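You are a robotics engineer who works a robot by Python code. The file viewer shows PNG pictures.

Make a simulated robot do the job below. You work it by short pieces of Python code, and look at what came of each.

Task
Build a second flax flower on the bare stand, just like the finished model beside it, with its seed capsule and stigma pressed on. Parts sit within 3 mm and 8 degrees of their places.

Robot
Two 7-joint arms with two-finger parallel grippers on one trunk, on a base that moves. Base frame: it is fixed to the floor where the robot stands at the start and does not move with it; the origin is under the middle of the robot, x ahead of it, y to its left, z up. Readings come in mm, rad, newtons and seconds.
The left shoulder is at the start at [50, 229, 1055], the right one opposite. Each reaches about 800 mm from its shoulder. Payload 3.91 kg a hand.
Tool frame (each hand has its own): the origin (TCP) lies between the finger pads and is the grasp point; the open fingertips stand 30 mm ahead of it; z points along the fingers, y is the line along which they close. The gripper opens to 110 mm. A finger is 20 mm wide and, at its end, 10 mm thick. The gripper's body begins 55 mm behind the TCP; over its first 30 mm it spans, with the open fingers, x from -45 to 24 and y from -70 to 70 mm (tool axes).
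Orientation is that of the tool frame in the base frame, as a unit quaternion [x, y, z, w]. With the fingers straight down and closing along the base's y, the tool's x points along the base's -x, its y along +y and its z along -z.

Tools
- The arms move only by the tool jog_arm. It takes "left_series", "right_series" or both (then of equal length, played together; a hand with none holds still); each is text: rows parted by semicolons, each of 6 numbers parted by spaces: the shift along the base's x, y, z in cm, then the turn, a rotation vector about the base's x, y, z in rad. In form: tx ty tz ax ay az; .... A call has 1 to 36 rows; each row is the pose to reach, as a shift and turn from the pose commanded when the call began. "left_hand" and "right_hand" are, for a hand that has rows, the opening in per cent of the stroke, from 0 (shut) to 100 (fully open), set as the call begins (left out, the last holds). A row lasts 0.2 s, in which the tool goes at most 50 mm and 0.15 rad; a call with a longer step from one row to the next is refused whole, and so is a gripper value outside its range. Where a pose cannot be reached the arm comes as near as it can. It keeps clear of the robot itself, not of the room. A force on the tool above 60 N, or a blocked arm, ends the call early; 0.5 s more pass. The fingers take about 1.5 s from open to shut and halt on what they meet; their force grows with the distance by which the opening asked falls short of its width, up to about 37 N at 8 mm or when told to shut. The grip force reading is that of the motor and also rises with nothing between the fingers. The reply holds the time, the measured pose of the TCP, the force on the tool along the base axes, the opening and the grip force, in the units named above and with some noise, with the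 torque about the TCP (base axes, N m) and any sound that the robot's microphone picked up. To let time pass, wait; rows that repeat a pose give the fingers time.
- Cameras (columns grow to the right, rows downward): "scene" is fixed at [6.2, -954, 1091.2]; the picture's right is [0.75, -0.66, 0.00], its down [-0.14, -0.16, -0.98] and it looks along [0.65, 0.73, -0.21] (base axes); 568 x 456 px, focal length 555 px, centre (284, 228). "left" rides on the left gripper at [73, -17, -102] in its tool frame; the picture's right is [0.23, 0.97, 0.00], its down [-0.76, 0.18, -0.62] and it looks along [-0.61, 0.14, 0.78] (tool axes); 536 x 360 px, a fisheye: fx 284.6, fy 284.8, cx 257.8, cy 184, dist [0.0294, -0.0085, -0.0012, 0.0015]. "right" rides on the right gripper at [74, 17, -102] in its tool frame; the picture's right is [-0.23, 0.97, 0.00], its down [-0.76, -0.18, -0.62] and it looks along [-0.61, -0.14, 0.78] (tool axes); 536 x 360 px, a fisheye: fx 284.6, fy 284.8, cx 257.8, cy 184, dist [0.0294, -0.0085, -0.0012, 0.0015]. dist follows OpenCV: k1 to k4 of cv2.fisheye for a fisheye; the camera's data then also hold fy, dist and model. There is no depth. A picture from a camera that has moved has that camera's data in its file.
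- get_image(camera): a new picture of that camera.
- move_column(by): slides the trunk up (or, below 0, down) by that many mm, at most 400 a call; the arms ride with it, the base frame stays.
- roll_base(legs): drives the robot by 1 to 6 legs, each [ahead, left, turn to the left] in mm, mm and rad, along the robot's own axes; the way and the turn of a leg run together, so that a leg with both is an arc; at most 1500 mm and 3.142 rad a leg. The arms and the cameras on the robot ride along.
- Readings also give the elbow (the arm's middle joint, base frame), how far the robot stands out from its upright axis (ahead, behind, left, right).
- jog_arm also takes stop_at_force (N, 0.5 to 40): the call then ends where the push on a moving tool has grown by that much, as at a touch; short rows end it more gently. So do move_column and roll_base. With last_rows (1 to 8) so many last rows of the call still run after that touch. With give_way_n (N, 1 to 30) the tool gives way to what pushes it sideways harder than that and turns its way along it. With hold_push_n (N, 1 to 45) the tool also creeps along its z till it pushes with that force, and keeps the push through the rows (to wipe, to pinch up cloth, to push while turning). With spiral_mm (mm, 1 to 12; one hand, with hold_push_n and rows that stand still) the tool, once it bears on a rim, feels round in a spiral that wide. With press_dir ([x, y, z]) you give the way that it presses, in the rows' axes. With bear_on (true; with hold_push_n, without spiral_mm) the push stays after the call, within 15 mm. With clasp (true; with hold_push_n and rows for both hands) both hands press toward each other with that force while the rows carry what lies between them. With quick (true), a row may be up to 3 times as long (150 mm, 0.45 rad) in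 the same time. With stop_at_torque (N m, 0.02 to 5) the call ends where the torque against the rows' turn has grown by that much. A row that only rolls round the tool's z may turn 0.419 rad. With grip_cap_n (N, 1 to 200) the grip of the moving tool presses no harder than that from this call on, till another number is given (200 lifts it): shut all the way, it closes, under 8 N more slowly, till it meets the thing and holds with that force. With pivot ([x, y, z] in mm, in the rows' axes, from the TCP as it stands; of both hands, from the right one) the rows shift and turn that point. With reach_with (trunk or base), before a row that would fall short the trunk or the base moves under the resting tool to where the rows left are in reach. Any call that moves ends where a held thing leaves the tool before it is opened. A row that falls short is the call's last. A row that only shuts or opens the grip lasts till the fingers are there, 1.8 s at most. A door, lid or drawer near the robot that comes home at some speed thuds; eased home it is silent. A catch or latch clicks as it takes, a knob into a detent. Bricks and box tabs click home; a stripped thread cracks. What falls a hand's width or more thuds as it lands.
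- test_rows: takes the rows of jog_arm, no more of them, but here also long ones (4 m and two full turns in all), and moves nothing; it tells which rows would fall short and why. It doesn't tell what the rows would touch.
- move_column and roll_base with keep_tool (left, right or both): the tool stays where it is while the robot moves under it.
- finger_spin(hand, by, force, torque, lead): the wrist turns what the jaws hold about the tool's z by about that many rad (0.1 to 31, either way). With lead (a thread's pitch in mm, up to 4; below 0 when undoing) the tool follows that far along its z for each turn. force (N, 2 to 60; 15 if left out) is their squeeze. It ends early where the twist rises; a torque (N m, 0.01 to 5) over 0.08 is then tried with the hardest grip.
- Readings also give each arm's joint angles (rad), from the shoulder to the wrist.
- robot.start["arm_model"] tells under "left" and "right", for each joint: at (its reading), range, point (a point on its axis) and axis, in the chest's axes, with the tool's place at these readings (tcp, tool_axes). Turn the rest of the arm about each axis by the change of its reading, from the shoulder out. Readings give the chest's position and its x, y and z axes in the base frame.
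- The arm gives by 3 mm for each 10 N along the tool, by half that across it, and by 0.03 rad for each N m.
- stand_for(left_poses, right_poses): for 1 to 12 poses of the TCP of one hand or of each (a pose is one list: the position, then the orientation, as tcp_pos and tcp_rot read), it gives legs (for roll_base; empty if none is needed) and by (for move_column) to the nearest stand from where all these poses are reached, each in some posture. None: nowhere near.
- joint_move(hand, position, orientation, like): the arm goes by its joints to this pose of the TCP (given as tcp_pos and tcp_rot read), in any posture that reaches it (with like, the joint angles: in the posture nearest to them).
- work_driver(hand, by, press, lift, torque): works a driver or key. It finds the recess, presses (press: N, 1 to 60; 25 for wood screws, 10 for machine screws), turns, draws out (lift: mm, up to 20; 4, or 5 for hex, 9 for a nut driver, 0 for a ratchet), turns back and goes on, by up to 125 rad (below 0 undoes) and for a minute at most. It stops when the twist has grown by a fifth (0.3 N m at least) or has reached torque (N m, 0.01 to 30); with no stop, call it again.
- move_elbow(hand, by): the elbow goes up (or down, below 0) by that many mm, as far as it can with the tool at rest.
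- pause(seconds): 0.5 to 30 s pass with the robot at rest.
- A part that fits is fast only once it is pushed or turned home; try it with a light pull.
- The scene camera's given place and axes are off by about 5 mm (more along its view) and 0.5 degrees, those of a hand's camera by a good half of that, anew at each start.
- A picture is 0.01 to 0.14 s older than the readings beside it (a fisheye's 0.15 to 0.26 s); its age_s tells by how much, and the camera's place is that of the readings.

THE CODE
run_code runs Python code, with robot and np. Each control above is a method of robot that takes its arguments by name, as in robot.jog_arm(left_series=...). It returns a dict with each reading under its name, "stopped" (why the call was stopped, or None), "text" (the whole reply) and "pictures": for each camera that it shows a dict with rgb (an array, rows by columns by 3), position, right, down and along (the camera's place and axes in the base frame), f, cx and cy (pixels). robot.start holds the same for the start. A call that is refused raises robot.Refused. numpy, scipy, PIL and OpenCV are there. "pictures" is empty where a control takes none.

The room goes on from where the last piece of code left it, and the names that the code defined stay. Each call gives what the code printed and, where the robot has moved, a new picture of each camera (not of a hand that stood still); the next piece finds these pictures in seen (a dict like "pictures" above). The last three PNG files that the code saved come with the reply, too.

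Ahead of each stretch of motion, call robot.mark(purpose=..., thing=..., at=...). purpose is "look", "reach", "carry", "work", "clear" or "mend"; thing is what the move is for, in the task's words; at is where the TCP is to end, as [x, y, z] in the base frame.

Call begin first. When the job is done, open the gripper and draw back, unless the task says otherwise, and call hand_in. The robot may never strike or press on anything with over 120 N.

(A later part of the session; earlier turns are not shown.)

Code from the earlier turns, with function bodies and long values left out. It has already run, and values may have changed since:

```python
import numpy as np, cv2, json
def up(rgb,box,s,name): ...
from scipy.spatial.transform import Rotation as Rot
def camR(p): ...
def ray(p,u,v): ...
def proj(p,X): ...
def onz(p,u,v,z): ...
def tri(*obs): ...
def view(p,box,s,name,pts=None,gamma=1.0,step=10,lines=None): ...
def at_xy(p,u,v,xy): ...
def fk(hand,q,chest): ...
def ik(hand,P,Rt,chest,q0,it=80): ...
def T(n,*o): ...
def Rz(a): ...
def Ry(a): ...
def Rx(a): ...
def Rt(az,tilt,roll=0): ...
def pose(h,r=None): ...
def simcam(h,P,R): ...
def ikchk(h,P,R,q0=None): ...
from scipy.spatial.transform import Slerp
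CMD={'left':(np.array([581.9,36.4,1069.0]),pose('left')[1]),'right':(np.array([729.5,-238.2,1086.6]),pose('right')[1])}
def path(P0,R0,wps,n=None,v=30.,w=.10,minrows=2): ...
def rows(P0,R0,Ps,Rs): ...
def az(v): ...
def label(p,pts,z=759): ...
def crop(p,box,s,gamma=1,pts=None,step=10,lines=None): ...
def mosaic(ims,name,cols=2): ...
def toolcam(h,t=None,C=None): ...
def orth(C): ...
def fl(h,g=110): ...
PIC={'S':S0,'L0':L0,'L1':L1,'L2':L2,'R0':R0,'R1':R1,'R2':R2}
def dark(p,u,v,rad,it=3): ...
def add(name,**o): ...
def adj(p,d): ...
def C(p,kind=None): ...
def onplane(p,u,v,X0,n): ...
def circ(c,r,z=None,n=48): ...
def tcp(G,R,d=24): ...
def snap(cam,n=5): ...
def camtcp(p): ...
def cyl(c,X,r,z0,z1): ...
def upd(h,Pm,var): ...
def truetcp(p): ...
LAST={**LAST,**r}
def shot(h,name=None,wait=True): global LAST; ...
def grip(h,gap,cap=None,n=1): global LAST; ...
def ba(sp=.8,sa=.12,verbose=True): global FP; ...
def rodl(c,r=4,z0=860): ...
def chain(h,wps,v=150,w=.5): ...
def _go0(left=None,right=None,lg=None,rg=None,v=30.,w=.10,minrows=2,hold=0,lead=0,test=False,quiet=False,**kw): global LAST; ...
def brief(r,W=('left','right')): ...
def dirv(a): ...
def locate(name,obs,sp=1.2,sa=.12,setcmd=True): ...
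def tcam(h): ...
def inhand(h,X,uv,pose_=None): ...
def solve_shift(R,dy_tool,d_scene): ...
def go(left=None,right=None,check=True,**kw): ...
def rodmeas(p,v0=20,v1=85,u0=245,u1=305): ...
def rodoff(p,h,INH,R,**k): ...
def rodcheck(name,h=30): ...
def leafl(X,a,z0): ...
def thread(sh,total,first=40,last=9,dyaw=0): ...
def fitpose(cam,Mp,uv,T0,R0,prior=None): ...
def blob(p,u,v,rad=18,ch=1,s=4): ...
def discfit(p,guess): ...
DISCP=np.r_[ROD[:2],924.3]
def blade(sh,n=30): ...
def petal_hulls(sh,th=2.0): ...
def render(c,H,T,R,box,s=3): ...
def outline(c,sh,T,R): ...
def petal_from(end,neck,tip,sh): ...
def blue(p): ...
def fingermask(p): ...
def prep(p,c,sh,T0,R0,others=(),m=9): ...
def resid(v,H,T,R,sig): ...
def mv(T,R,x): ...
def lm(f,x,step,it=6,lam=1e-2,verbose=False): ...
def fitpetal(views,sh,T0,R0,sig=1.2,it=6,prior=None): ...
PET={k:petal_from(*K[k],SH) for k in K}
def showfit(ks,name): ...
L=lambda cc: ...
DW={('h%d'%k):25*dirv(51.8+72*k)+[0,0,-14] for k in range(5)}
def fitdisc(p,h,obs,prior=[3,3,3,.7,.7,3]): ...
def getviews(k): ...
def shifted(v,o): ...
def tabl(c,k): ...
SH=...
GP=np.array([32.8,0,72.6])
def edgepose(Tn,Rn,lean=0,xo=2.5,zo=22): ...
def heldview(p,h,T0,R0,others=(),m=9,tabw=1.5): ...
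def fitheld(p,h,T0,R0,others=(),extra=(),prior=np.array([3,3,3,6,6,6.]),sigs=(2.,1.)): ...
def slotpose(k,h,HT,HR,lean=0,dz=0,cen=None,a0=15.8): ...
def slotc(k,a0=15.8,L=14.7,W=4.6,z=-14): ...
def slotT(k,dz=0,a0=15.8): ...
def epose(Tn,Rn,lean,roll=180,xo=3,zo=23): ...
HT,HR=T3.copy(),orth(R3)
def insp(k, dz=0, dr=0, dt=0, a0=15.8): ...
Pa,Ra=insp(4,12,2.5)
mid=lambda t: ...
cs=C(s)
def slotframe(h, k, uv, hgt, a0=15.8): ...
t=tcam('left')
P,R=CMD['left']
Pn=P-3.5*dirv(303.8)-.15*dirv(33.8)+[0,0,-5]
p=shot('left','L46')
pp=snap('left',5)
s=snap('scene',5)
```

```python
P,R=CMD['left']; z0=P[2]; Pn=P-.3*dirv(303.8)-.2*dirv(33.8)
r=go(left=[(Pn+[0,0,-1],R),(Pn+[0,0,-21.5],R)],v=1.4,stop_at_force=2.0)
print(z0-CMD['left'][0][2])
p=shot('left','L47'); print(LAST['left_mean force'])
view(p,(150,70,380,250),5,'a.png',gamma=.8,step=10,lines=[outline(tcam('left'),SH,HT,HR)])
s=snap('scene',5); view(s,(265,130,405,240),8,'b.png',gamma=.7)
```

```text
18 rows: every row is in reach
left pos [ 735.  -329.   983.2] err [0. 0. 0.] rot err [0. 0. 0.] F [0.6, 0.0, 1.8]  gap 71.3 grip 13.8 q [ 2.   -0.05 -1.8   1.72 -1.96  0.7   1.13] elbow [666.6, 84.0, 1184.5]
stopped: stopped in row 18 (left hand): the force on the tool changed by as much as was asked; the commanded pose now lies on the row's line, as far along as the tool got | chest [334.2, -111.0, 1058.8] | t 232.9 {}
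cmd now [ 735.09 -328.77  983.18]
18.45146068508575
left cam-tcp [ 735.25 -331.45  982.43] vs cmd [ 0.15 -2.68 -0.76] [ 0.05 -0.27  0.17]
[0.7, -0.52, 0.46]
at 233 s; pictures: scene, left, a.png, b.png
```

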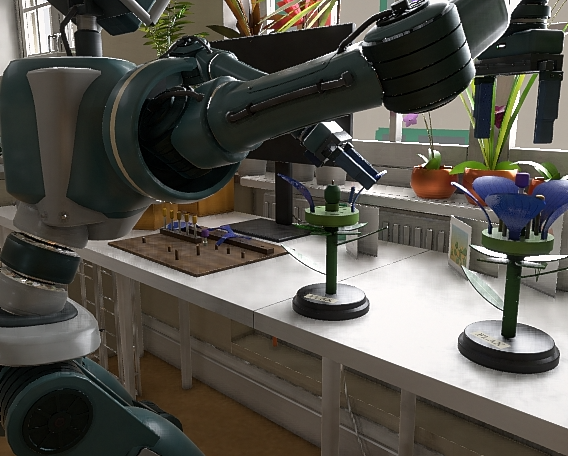

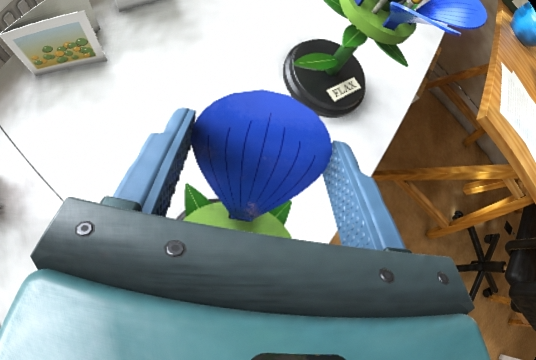

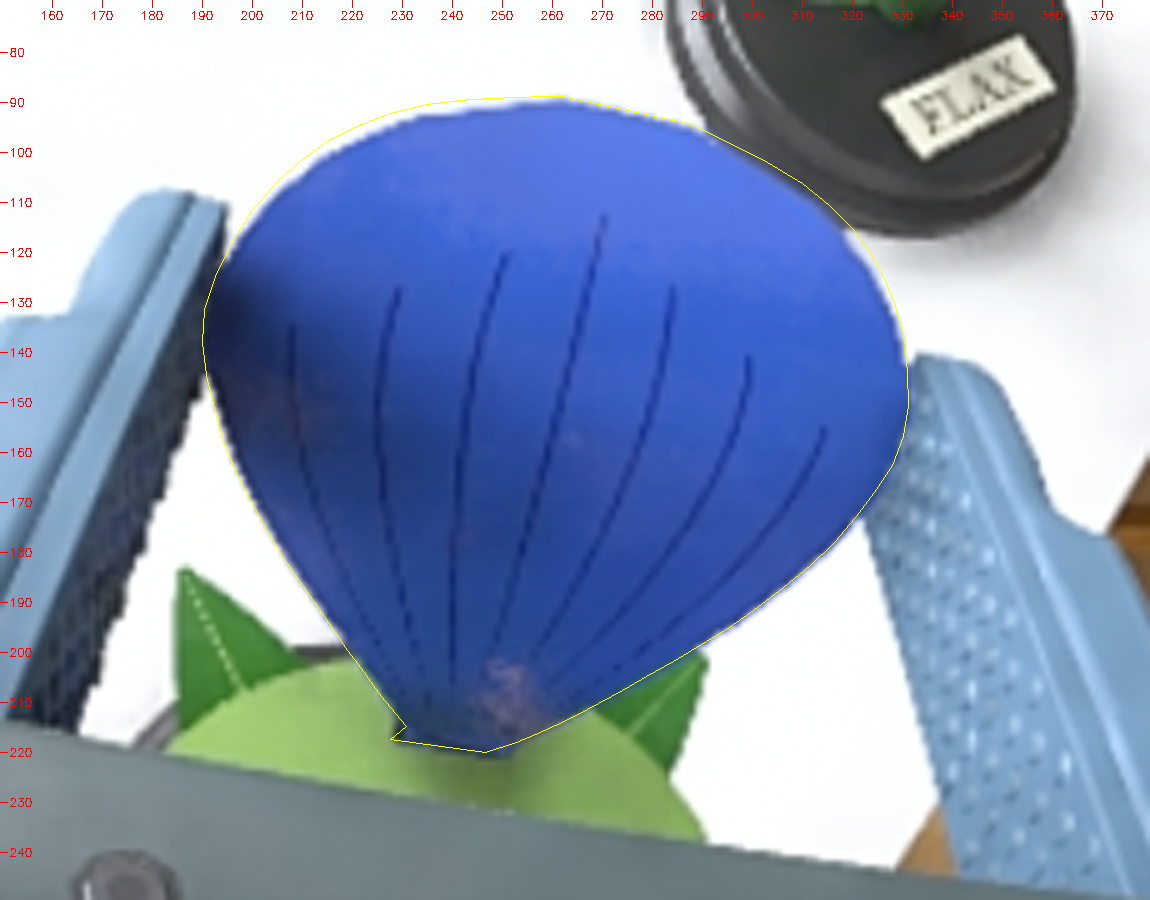

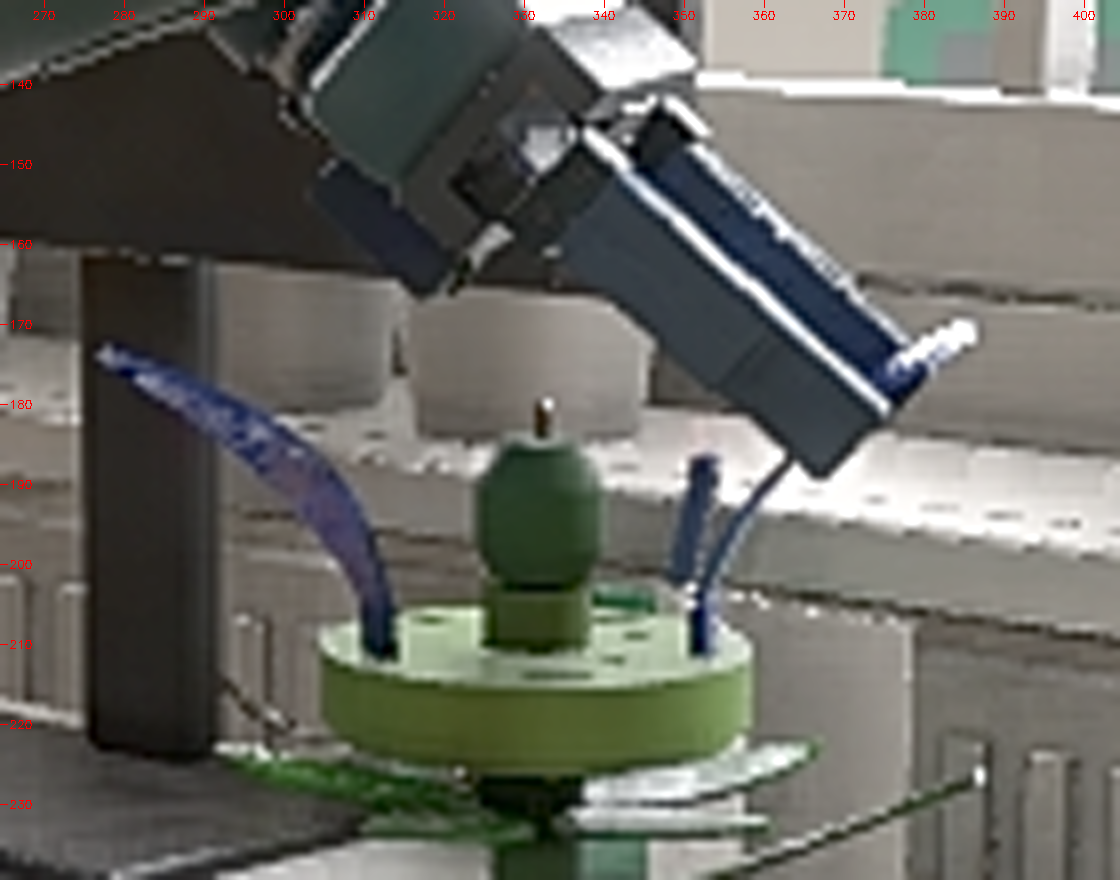

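```python
P,R=CMD['left']
G3,RG3=epose(*PET[3],50); A3=G3-RG3[:,2]*42
sl=Slerp([0,1],Rot.from_matrix([R,RG3])); mid=lambda t:sl(t).as_matrix()
wps=[(P+[0,0,28]-R[:,2]*5,R),(P+[2,30,50],R),(np.array([775,-170,1035.]),mid(.2)),(np.array([830,40,950.]),mid(.75)),(A3+[-2,-22,48],RG3),(A3,RG3)]
print(chain('left',wps+[(G3,RG3)]))
robot.mark(purpose='clear',thing='second petal, seated in its slot',at=[float(x) for x in P+[0,0,40]])
grip('left',85)
robot.mark(purpose='reach',thing='third petal on the board',at=[float(x) for x in G3])
r=go(left=wps,v=27,w=.08)
p=shot('left','L48')
s=snap('scene',5); view(s,(260,150,400,240),7,'b.png',gamma=.7)
P,R=truetcp(p)
T0=R.T@(PET[3][0]-P); R0=R.T@PET[3][1]
oth=[(R.T@(PET[4][0]-P),R.T@PET[4][1])]
T1,R1=fitheld(p,'left',T0,R0,others=oth,prior=np.array([4,4,.7,1.5,1.5,3.]))
print('GP tool',T0+R0@GP,T1+R1@GP,'y axis',R1[:,1], 'by cmd',CMD['left'][1].T@(PET[3][0]+PET[3][1]@GP-CMD['left'][0]))
view(p,(100,20,400,240),4,'a.png',gamma=.8,step=10,lines=[outline(tcam('left'),SH,T1,R1),outline(tcam('left'),SH,*oth[0])])
```

```text
every row is in reach
left pos [ 735.  -328.9  983.2] err [-0.09 -0.13  0.02] rot err [ 0.05 -0.01  0.2 ] F [-0.7, 0.2, -0.7] [-0.05, -0.41, 0.25] gap 85.2 grip 0.1 q [ 2.   -0.05 -1.8   1.72 -1.96  0.7   1.13] elbow [666.6, 84.0, 1184.5]
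right pos [ 722.7 -591.9 1076.7] err [2.7 0.1 0.7] rot err [ 0.    0.   -0.29] F [0.2, 0.3, -0.3] [-0.08, 0.28, 0.22] gap 109.9 grip 0.1 q [ 2.49  1.3  -2.03  1.52 -1.35  2.01 -2.48] elbow [451.3, -633.4, 1133.9]
stopped: None | chest [334.2, -111.0, 1058.8] | t 233.9 {}
30 rows: every row is in reach
left pos [879.3 203.8 819. ] err [ 3.05 -0.02 -0.39] rot err [ 0.17  0.07 -0.11] F [0.3, -0.2, 0.2]  gap 85.2 grip 0.0 q [ 1.75  0.67 -2.1   1.17 -1.23  1.39  0.5 ] elbow [635.5, 297.7, 1096.7]
stopped: None | chest [334.8, -111.0, 1060.3] | t 240.4 {}
left cam-tcp [878.67 202.28 817.86] vs cmd [ 1.61 -1.53 -1.43] [ 0.07  0.12 -0.09]
held fit [ 1.69  1.32 -1.98 -1.41  0.71  1.14] 24.2
held fit [ 0.25 -0.16 -0.67 -0.51  0.3  -0.  ] 27.5
GP tool [ 0.67 -1.71 63.85] [ 2.64  0.02 60.75] y axis [ 0.02 -1.    0.03] by cmd [ 2.19 -0.08 65.01]
at 241 s; pictures: scene, left, b.png, a.png
```

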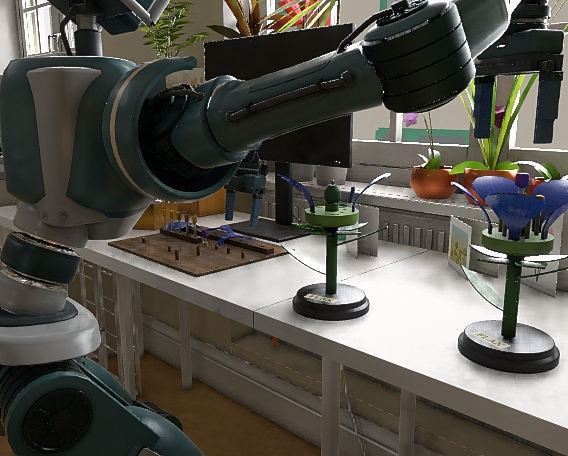

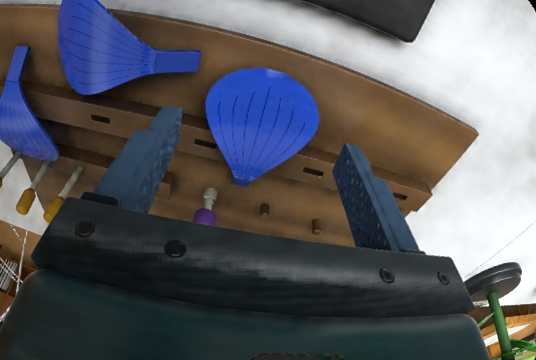

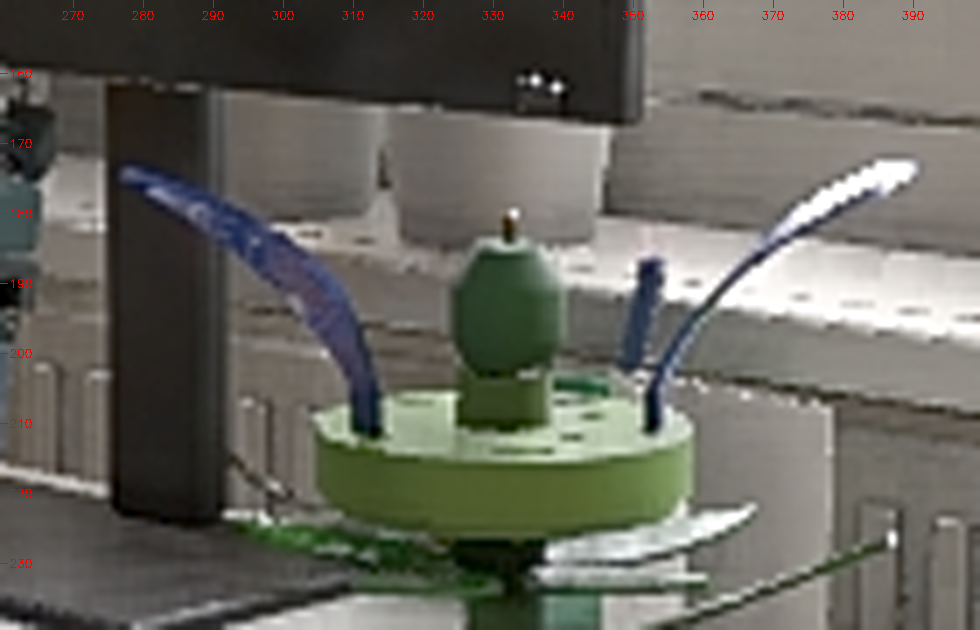

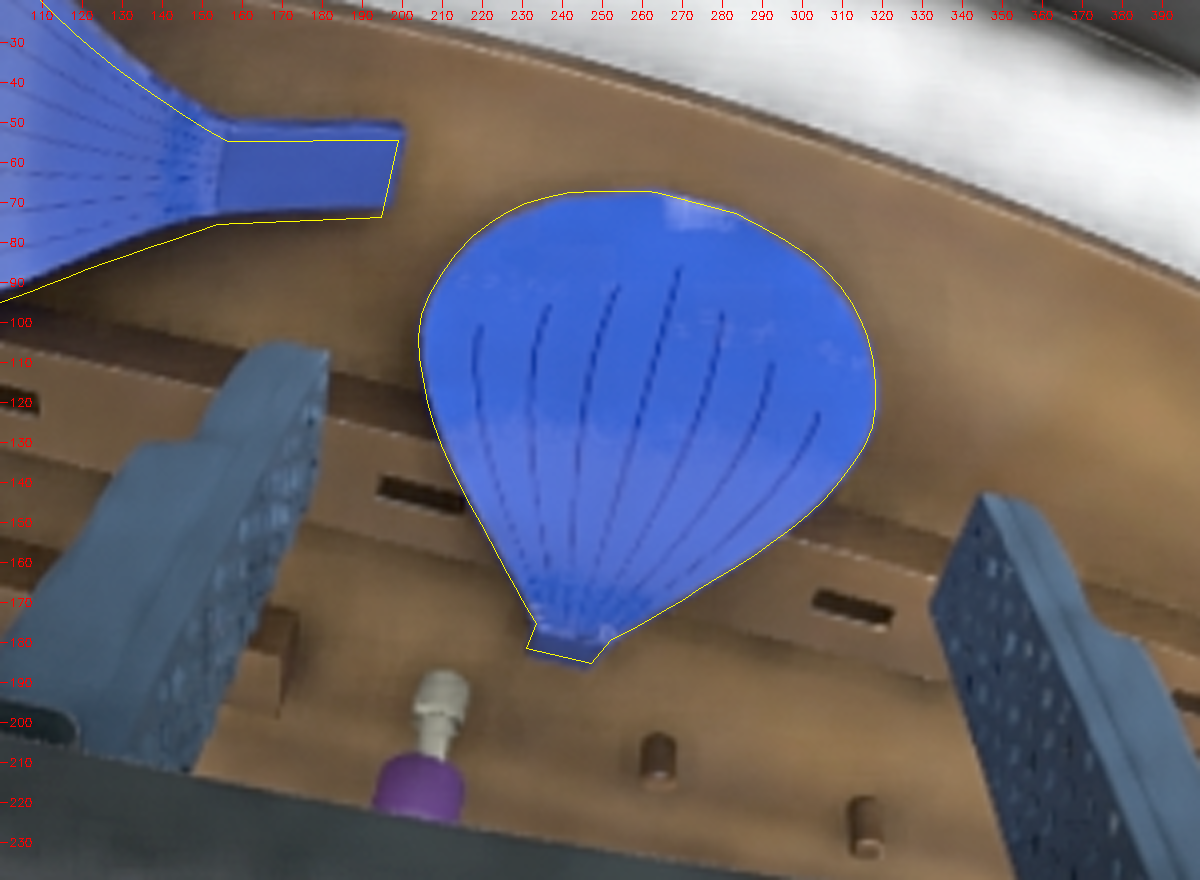

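```python
c=C(p); P,R=truetcp(p)
for nm,uv,z in(('tab4 end near',(197.5,71),745.5),('tab4 end far',(200.8,50),745.5),('tab4 neck near',(153,72),760),('rack edge',(182,123.5),755.5),('rack edge',(205,128.5),755.5),('rack edge',(310,156),755.5),('rack edge',(333,164),755.5)):
    X=onz(c,*uv,z); print(nm,X,R.T@(X-P))
```

```text
tab4 end near [880.51 249.33 745.5 ] [ 16.24 -44.29  72.31]
tab4 end far [894.71 250.35 745.5 ] [ 30.34 -44.    70.34]
tab4 neck near [879.77 273.17 760.  ] [ 15.81 -68.55  58.52]
rack edge [845.34 250.67 755.5 ] [-19.68 -49.18  67.35]
rack edge [846.52 234.9  755.5 ] [-20.02 -33.38  66.87]
rack edge [850.1  161.07 755.5 ] [-23.56  40.43  64.92]
rack edge [849.73 142.52 755.5 ] [-25.7   58.86  64.61]
at 241 s; pictures: none, as the robot has not moved
```

```python
P,R=CMD['left']; d=np.array([-1.2,0,41.]); Pn=P+R@d
r=go(left=[(Pn,R)],v=8,stop_at_force=4)
p=shot('left','L49')
T2,R2=fitheld(p,'left',T1-d,R1,others=[(oth[0][0]-d,oth[0][1])],prior=np.array([3,3,3,1.5,1.5,3.]))
print('GP tool',T2+R2@GP)
view(p,(130,50,400,240),4,'a.png',gamma=.8,step=10,lines=[outline(tcam('left'),SH,T2,R2)])
```

```text
7 rows: every row is in reach
left pos [870.  204.7 779.4] err [-0.23  0.25  0.55] rot err [0.18 0.07 0.12] F [0.2, 0.0, 0.5]  gap 85.2 grip 0.1 q [ 1.68  0.68 -2.11  1.19 -1.26  1.31  0.52] elbow [634.2, 299.3, 1077.8]
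stopped: None | chest [334.9, -111.0, 1060.3] | t 243.0 {}
left cam-tcp [870.03 204.15 780.07] vs cmd [-0.15 -0.35  1.1 ] [ 0.17  0.02 -0.09]
held fit [ 1.88 -0.06  1.56  0.14  0.08 -0.18] 20.4
held fit [ 0.06 -0.   -0.02 -0.03 -0.03 -0.01] 42.0
GP tool [ 5.78 -0.13 21.28]
at 243 s; pictures: scene, left, a.png
```

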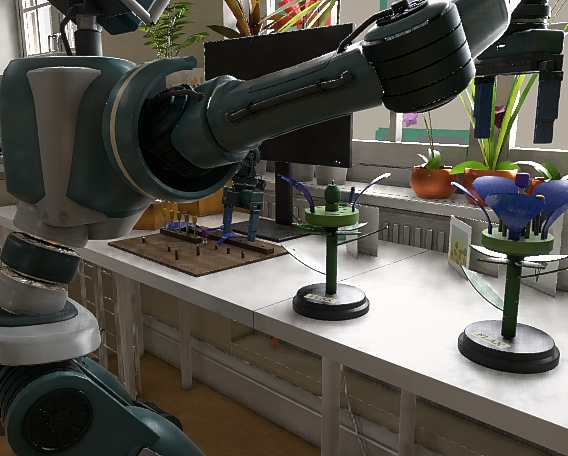

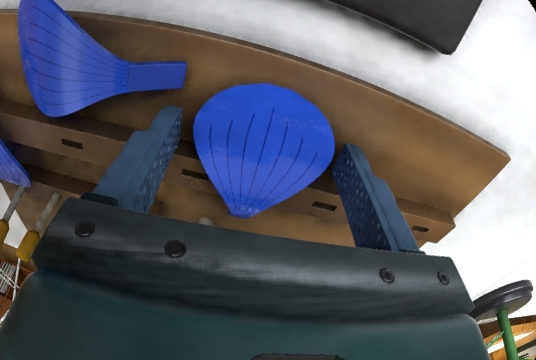

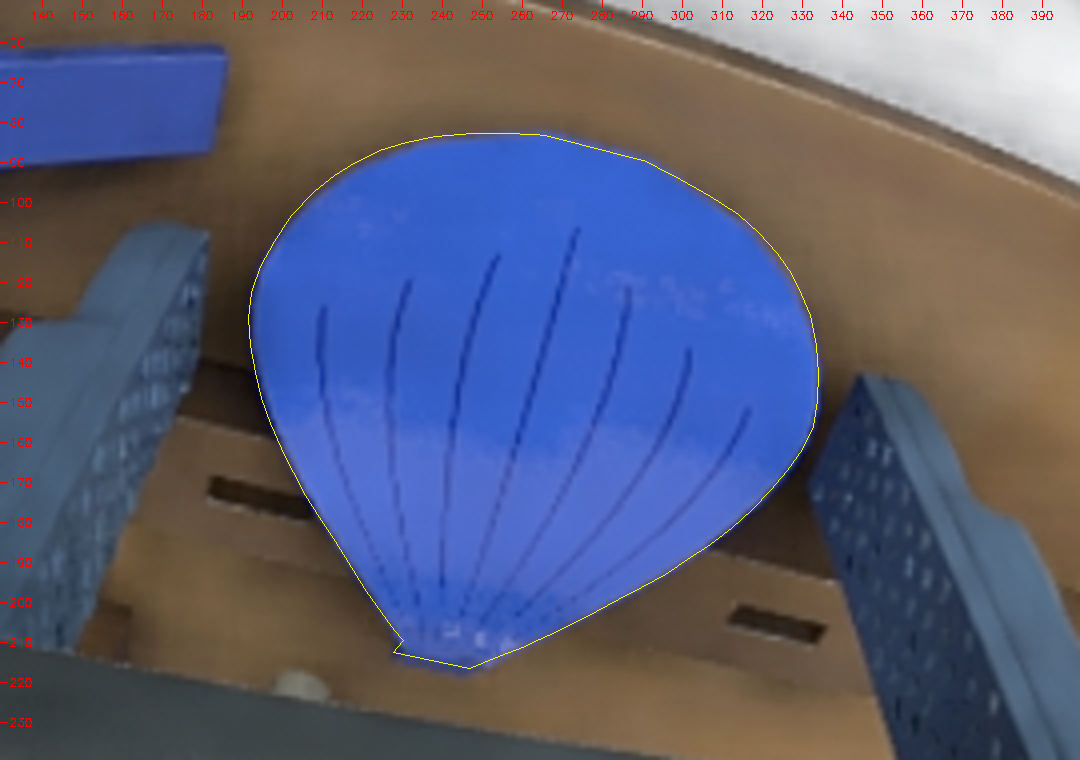

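```python
grip('left',0,cap=15)
p=shot('left','L50')
T3,R3=fitheld(p,'left',T2,R2,others=[(oth[0][0]-d,oth[0][1])],prior=np.array([3,3,3,3,3,3.]))
print('GP tool',T3+R3@GP,T3,R3)
view(p,(130,50,400,240),4,'a.png',gamma=.8,step=10,lines=[outline(tcam('left'),SH,T3,R3)])
t=tcam('left'); dd=ray(t,*proj(t,T3+R3@GP)); HT2,HR2=HT.copy(),HR.copy()
HT,HR=T3+4*dd,orth(R3)
P,R=CMD['left']; Pa,Ra=insp(3,10,2.5); print(Pa,Ra.round(2))
sl=Slerp([0,1],Rot.from_matrix([R,Ra])); mid=lambda t:sl(t).as_matrix()
wps=[(P+[0,0,25],R),(P+[-4,-8,75],R),(np.array([830,30,965.]),mid(.35)),(np.array([765,-170,1070.]),mid(.8)),(Pa+[22,28,62],Ra),(Pa+[2,3,30],Ra),(Pa,Ra)]
print(chain('left',wps+[insp(3,-17)]))
Ps,Rs=path(P,R,wps,30)
q=LAST['left_joint angles']
for a,b in zip(Ps,Rs):
    q,e,an,el=ikchk('left',a,b,q); print(a.round(0),'tab',(a+b@HT).round(0),'r',np.linalg.norm((a+b@HT-DISCP)[:2]).round(0),'cam',(a+b@[80,-17,-102]).round(0),q.round(2),e)
```

```text
left pos [869.9 204.8 779.5] err [-0.28  0.3   0.53] rot err [0.18 0.07 0.12] F [-0.2, -0.4, -0.6] [0.0, 0.03, -0.06] gap 71.9 grip 13.2 q [ 1.68  0.68 -2.11  1.19 -1.26  1.31  0.52] elbow [634.2, 299.3, 1077.8]
right pos [ 722.8 -591.9 1076.7] err [2.8 0.1 0.7] rot err [ 0.    0.   -0.29] F [0.3, -1.1, -0.5] [-0.07, -0.19, -0.03] gap 109.9 grip 0.0 q [ 2.49  1.3  -2.03  1.53 -1.35  2.01 -2.48] elbow [454.5, -632.0, 1133.1]
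stopped: None | chest [334.9, -111.0, 1060.3] | t 244.6 {}
left cam-tcp [870.13 204.15 780.18] vs cmd [-0.05 -0.35  1.21] [ 0.17  0.02 -0.09]
held fit [-0.3  -0.1   0.66  0.35 -0.25 -0.07] 16.9
held fit [-0.01  0.   -0.01  0.   -0.   -0.  ] 34.9
GP tool [ 5.46 -0.27 22.03] [-70.88  -0.75  44.81] [[ 0.65  0.01  0.76]
 [ 0.03 -1.   -0.01]
 [ 0.76  0.03 -0.65]]
[ 675.26 -326.41 1006.91] [[-0.39 -0.8  -0.45]
 [-0.52  0.6  -0.61]
 [ 0.76 -0.01 -0.65]]
every row is in reach
[870. 205. 796.] tab [792. 199. 758.] r 493.0 cam [962. 227. 887.] [ 1.72  0.7  -2.1   1.22 -1.25  1.34  0.52] 0.0
[870. 204. 817.] tab [791. 198. 779.] r 492.0 cam [961. 227. 908.] [ 1.76  0.71 -2.1   1.24 -1.25  1.38  0.53] 0.0
[868. 200. 840.] tab [789. 194. 802.] r 488.0 cam [959. 223. 931.] [ 1.8   0.71 -2.09  1.26 -1.24  1.42  0.55] 0.0
[865. 195. 859.] tab [787. 190. 821.] r 483.0 cam [957. 216. 950.] [ 1.84  0.73 -2.08  1.29 -1.23  1.44  0.54] 0.0
[863. 185. 875.] tab [785. 185. 835.] r 478.0 cam [953. 204. 967.] [ 1.87  0.75 -2.05  1.34 -1.22  1.45  0.49] 0.0
[859. 171. 890.] tab [783. 175. 848.] r 468.0 cam [949. 186. 983.] [ 1.89  0.76 -2.03  1.38 -1.2   1.44  0.44] 0.0
[855. 152. 904.] tab [780. 161. 860.] r 454.0 cam [944. 164. 999.] [ 1.91  0.76 -2.    1.42 -1.18  1.44  0.4 ] 0.0
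[851. 130. 917.] tab [778. 143. 871.] r 436.0 cam [ 939.  138. 1013.] [ 1.92  0.76 -1.96  1.46 -1.16  1.43  0.35] 0.0
[846. 105. 929.] tab [776. 122. 880.] r 415.0 cam [ 932.  110. 1028.] [ 1.92  0.75 -1.93  1.5  -1.14  1.41  0.31] 0.0
[841.  78. 941.] tab [774. 100. 890.] r 393.0 cam [ 924.   80. 1042.] [ 1.93  0.73 -1.89  1.53 -1.11  1.39  0.27] 0.0
[835.  52. 953.] tab [772.  78. 899.] r 370.0 cam [ 916.   51. 1056.] [ 1.92  0.71 -1.85  1.55 -1.09  1.37  0.21] 0.0
[830.  29. 966.] tab [771.  57. 908.] r 350.0 cam [ 907.   25. 1071.] [ 1.92  0.68 -1.81  1.56 -1.06  1.36  0.15] 0.0
[824.   7. 980.] tab [770.  38. 919.] r 331.0 cam [ 898.    1. 1087.] [ 1.92  0.66 -1.76  1.57 -1.03  1.35  0.08] 0.0
[818. -14. 995.] tab [769.  19. 931.] r 312.0 cam [ 888.  -21. 1105.] [ 1.91  0.64 -1.72  1.56 -1.    1.35  0.  ] 0.0
[ 812.  -35. 1010.] tab [768.  -0. 943.] r 293.0 cam [ 879.  -43. 1123.] [ 1.91  0.61 -1.67  1.55 -0.96  1.34 -0.08] 0.0
[ 806.  -55. 1025.] tab [768. -20. 955.] r 274.0 cam [ 868.  -64. 1140.] [ 1.9   0.58 -1.63  1.54 -0.93  1.35 -0.16] 0.0
[ 800.  -75. 1039.] tab [767. -41. 966.] r 254.0 cam [ 858.  -84. 1156.] [ 1.89  0.54 -1.58  1.52 -0.9   1.35 -0.24] 0.0
[ 793.  -96. 1051.] tab [765. -62. 975.] r 232.0 cam [ 846. -104. 1170.] [ 1.88  0.5  -1.54  1.5  -0.87  1.35 -0.32] 0.0
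[ 785. -118. 1061.] tab [763. -85. 982.] r 209.0 cam [ 835. -125. 1181.] [ 1.86  0.45 -1.5   1.47 -0.85  1.35 -0.4 ] 0.0
[ 777. -140. 1067.] tab [ 760. -110.  987.] r 185.0 cam [ 822. -145. 1189.] [ 1.84  0.4  -1.47  1.45 -0.84  1.34 -0.47] 0.0
[ 768. -163. 1070.] tab [ 756. -136.  988.] r 159.0 cam [ 810. -167. 1194.] [ 1.82  0.35 -1.44  1.43 -0.83  1.33 -0.55] 0.0
[ 757. -188. 1070.] tab [ 750. -164.  986.] r 130.0 cam [ 796. -190. 1195.] [ 1.8   0.28 -1.42  1.4  -0.82  1.32 -0.62] 0.0
[ 744. -217. 1070.] tab [ 741. -196.  985.] r 97.0 cam [ 779. -216. 1196.] [ 1.78  0.21 -1.4   1.38 -0.82  1.3  -0.69] 0.0
[ 729. -246. 1070.] tab [ 729. -229.  984.] r 62.0 cam [ 761. -242. 1196.] [ 1.76  0.14 -1.38  1.35 -0.82  1.28 -0.75] 0.0
[ 714. -272. 1069.] tab [ 718. -258.  983.] r 31.0 cam [ 744. -265. 1196.] [ 1.75  0.06 -1.36  1.31 -0.82  1.27 -0.82] 0.0
[ 701. -293. 1069.] tab [ 708. -283.  983.] r 4.0 cam [ 729. -283. 1196.] [ 1.73 -0.   -1.35  1.28 -0.82  1.27 -0.88] 0.0
[ 689. -309. 1063.] tab [ 696. -301.  976.] r 18.0 cam [ 717. -299. 1190.] [ 1.72 -0.04 -1.35  1.28 -0.84  1.25 -0.89] 0.0
[ 679. -322. 1043.] tab [ 686. -313.  957.] r 34.0 cam [ 706. -311. 1171.] [ 1.7  -0.06 -1.38  1.3  -0.86  1.19 -0.88] 0.0
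[ 676. -325. 1025.] tab [ 683. -317.  939.] r 38.0 cam [ 704. -315. 1153.] [ 1.67 -0.07 -1.4   1.32 -0.88  1.16 -0.89] 0.0
[ 675. -326. 1007.] tab [ 683. -318.  920.] r 40.0 cam [ 703. -316. 1134.] [ 1.64 -0.06 -1.42  1.34 -0.9   1.13 -0.9 ] 0.0
at 245 s; pictures: scene, left, a.png
```

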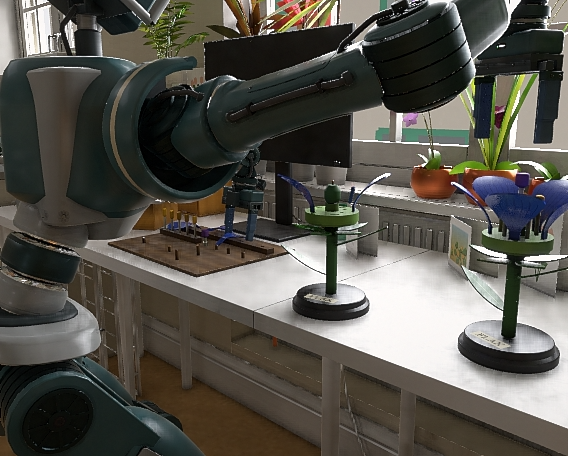

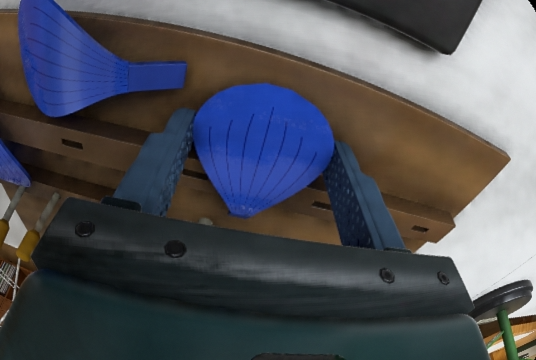

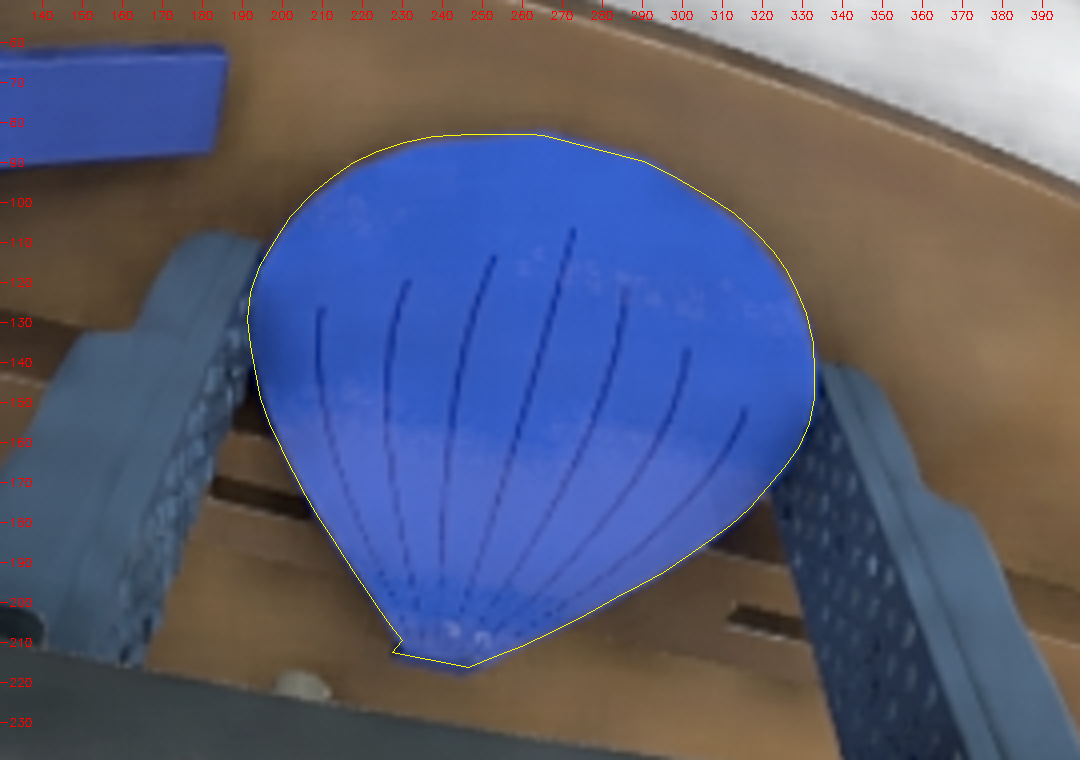

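```python
robot.mark(purpose='carry',thing='third petal to its slot in the disc',at=[float(x) for x in insp(3,-16)[0]])
wps=[(P+[0,0,25],R),(P+[-12,-12,75],R),(np.array([820,30,965.]),mid(.35)),(np.array([765,-170,1070.]),mid(.8)),(Pa+[22,28,62],Ra),(Pa+[2,3,32],Ra)]
r=go(left=wps+[(Pa,Ra)],v=23,w=.075)
p=shot('left','L51'); pp=snap('left',5)
s=snap('scene',5); view(s,(260,110,420,240),6,'b.png',gamma=.7,lines=[outline(C(s),SH,Pa+Ra@HT,Ra@HR)])
view(p,(130,70,400,250),4,'a.png',gamma=.8,step=10,lines=[outline(tcam('left'),SH,T3,R3)])
view(pp,(215,200,265,235),22,'c.png',gamma=.55,step=2)
```

```text
36 rows: every row is in reach
left pos [ 673.7 -326.5 1006.3] err [-1.56 -0.09 -0.61] rot err [-0.06  0.02  0.  ] F [0.1, 0.1, -0.4]  gap 71.4 grip 13.6 q [ 1.64 -0.07 -1.43  1.34 -0.89  1.13 -0.9 ] elbow [691.2, 79.5, 1084.0]
stopped: None | chest [333.9, -110.6, 1060.6] | t 252.7 {}
left cam-tcp [ 674.5  -325.62 1006.4 ] vs cmd [-0.47  0.8  -0.4 ] [-0.06 -0.14 -0.03]
at 253 s; pictures: scene, left, b.png, a.png, c.png
```

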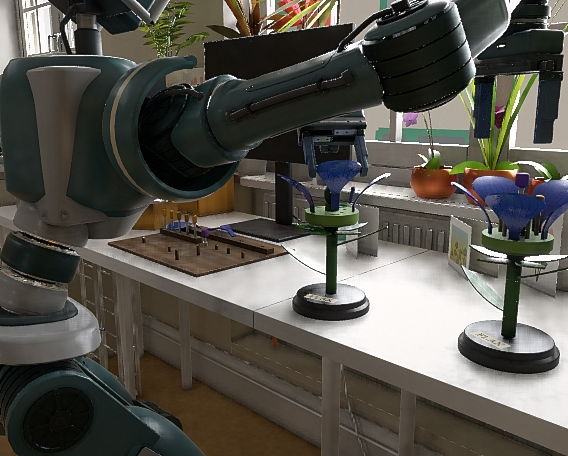

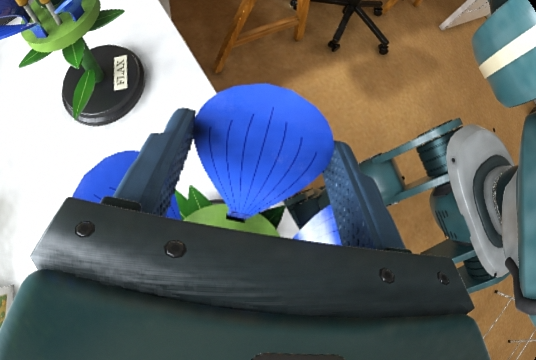

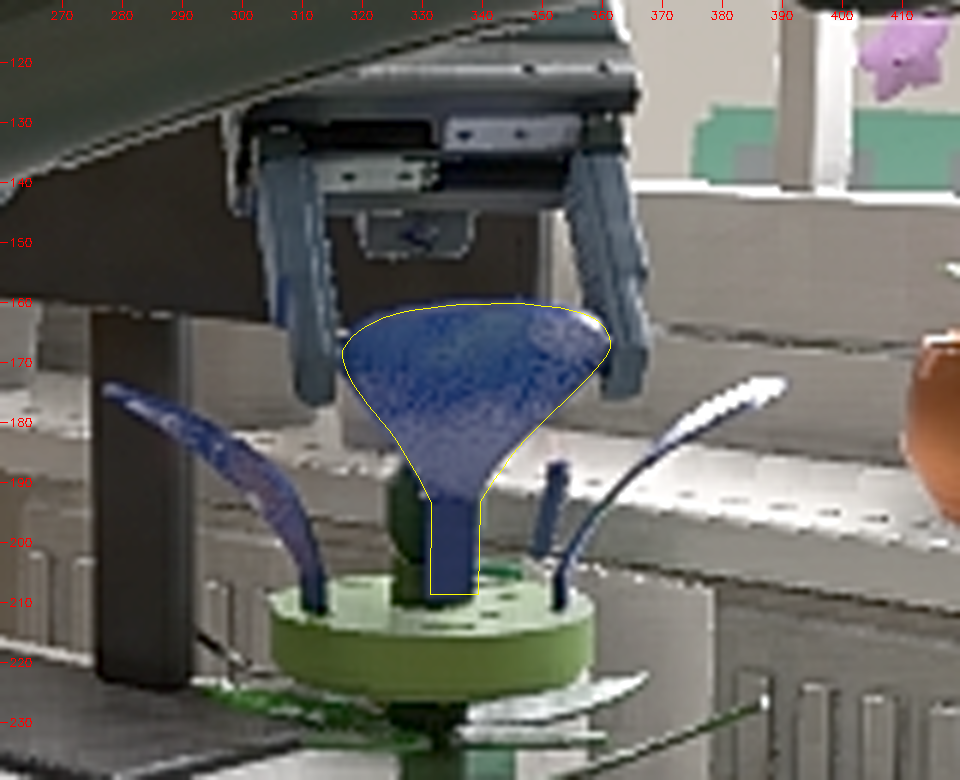

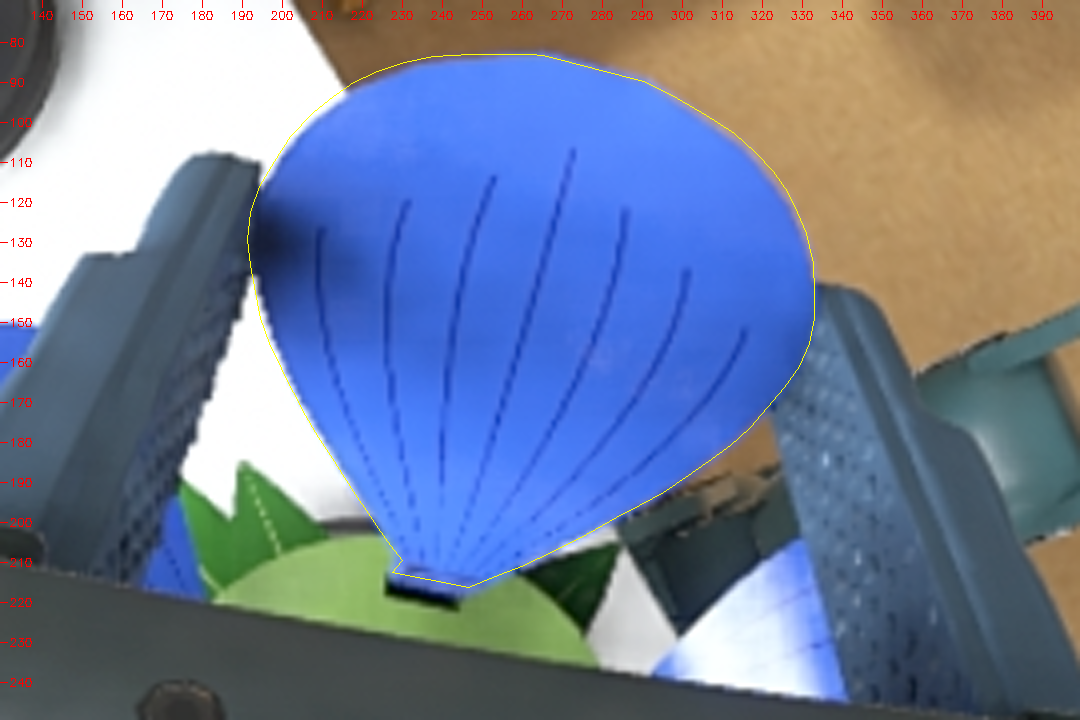

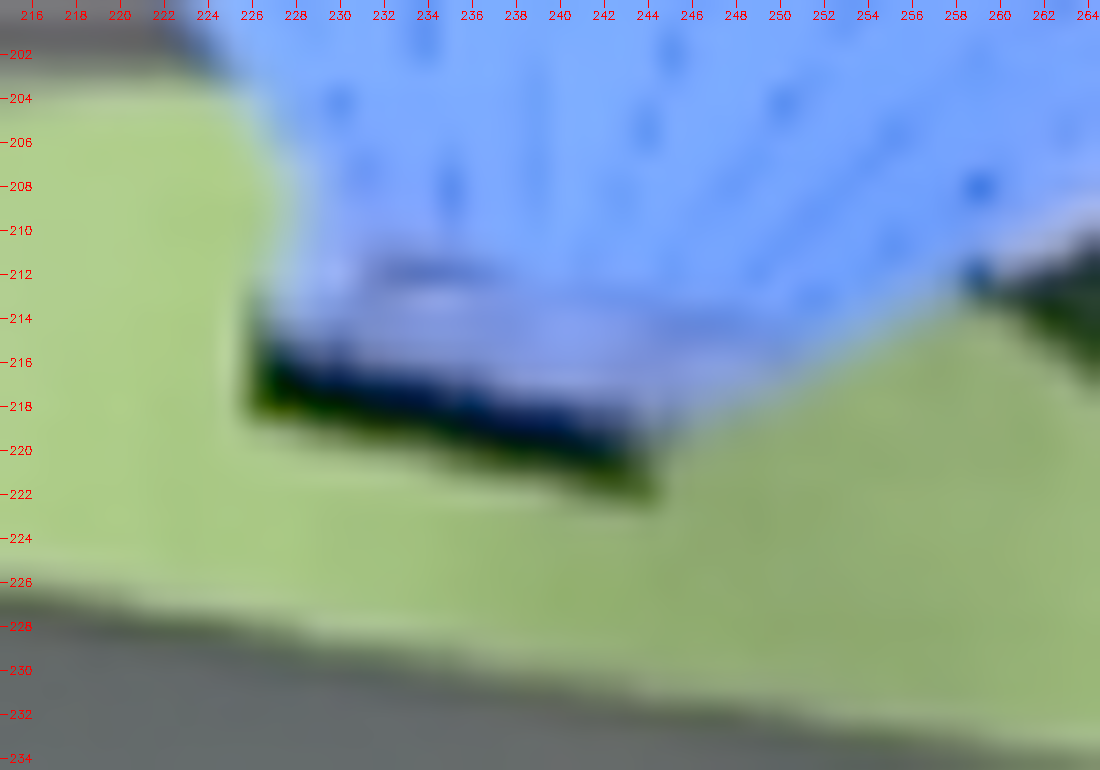

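```python
for nm,uv,hh in(('slot in-L',(225.6,218.6),0),('slot in-R',(244.4,222.5),0),('tab end L',(227.3,215.2),7),('tab end R',(245.8,218.9),7),('neck L',(230.5,212.3),35),('neck R',(251.5,216.5),35)):
    print(nm,slotframe('left',3,uv,hh))
view(s,(315,185,355,220),26,'b.png',gamma=.5,step=2)
```

```text
slot in-L [-2.37  7.15]
slot in-R [-2.49 -7.46]
tab end L [-0.09  6.71]
tab end R [-0.09 -7.21]
neck L [0.1  6.39]
neck R [ 0.11 -7.36]
at 253 s; pictures: b.png
```

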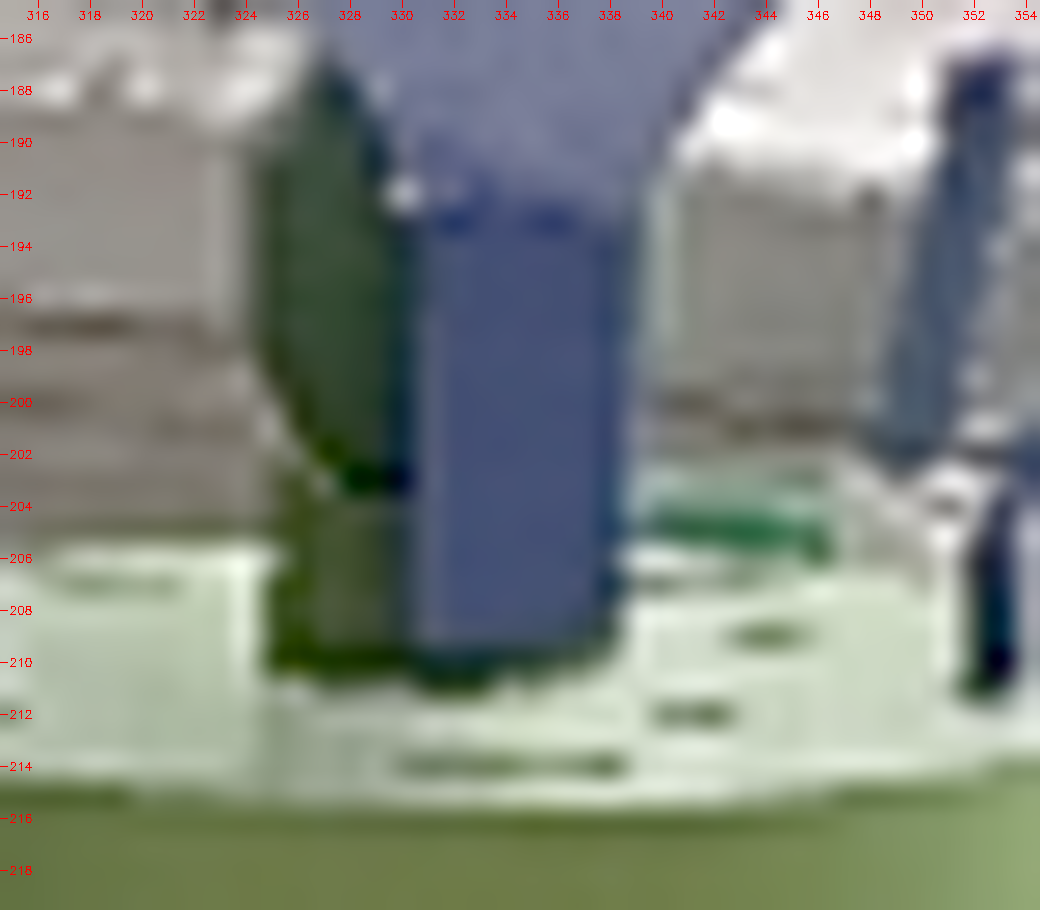

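```python
P,R=CMD['left']; Pn=P-1.5*dirv(231.8)+.1*dirv(321.8)+[0,0,-5]
r=go(left=[(Pn,R)],v=3)
p=shot('left','L52'); pp=snap('left',5)
view(pp,(215,200,265,235),22,'a.png',gamma=.55,step=2)
s=snap('scene',5); view(s,(315,185,355,220),26,'b.png',gamma=.5,step=2)
```

```text
3 rows: every row is in reach
left pos [ 674.6 -325.7 1001.4] err [-1.38 -0.39 -0.4 ] rot err [-0.06  0.02  0.  ] F [-0.4, 0.1, 0.4]  gap 71.4 grip 13.4 q [ 1.63 -0.06 -1.44  1.34 -0.9   1.13 -0.91] elbow [692.5, 81.5, 1083.1]
stopped: None | chest [333.9, -110.6, 1060.6] | t 254.2 {}
left cam-tcp [ 674.49 -324.72 1002.86] vs cmd [-1.25  0.65  1.13] [-0.11 -0.05 -0.06]
at 255 s; pictures: scene, left, a.png, b.png
```

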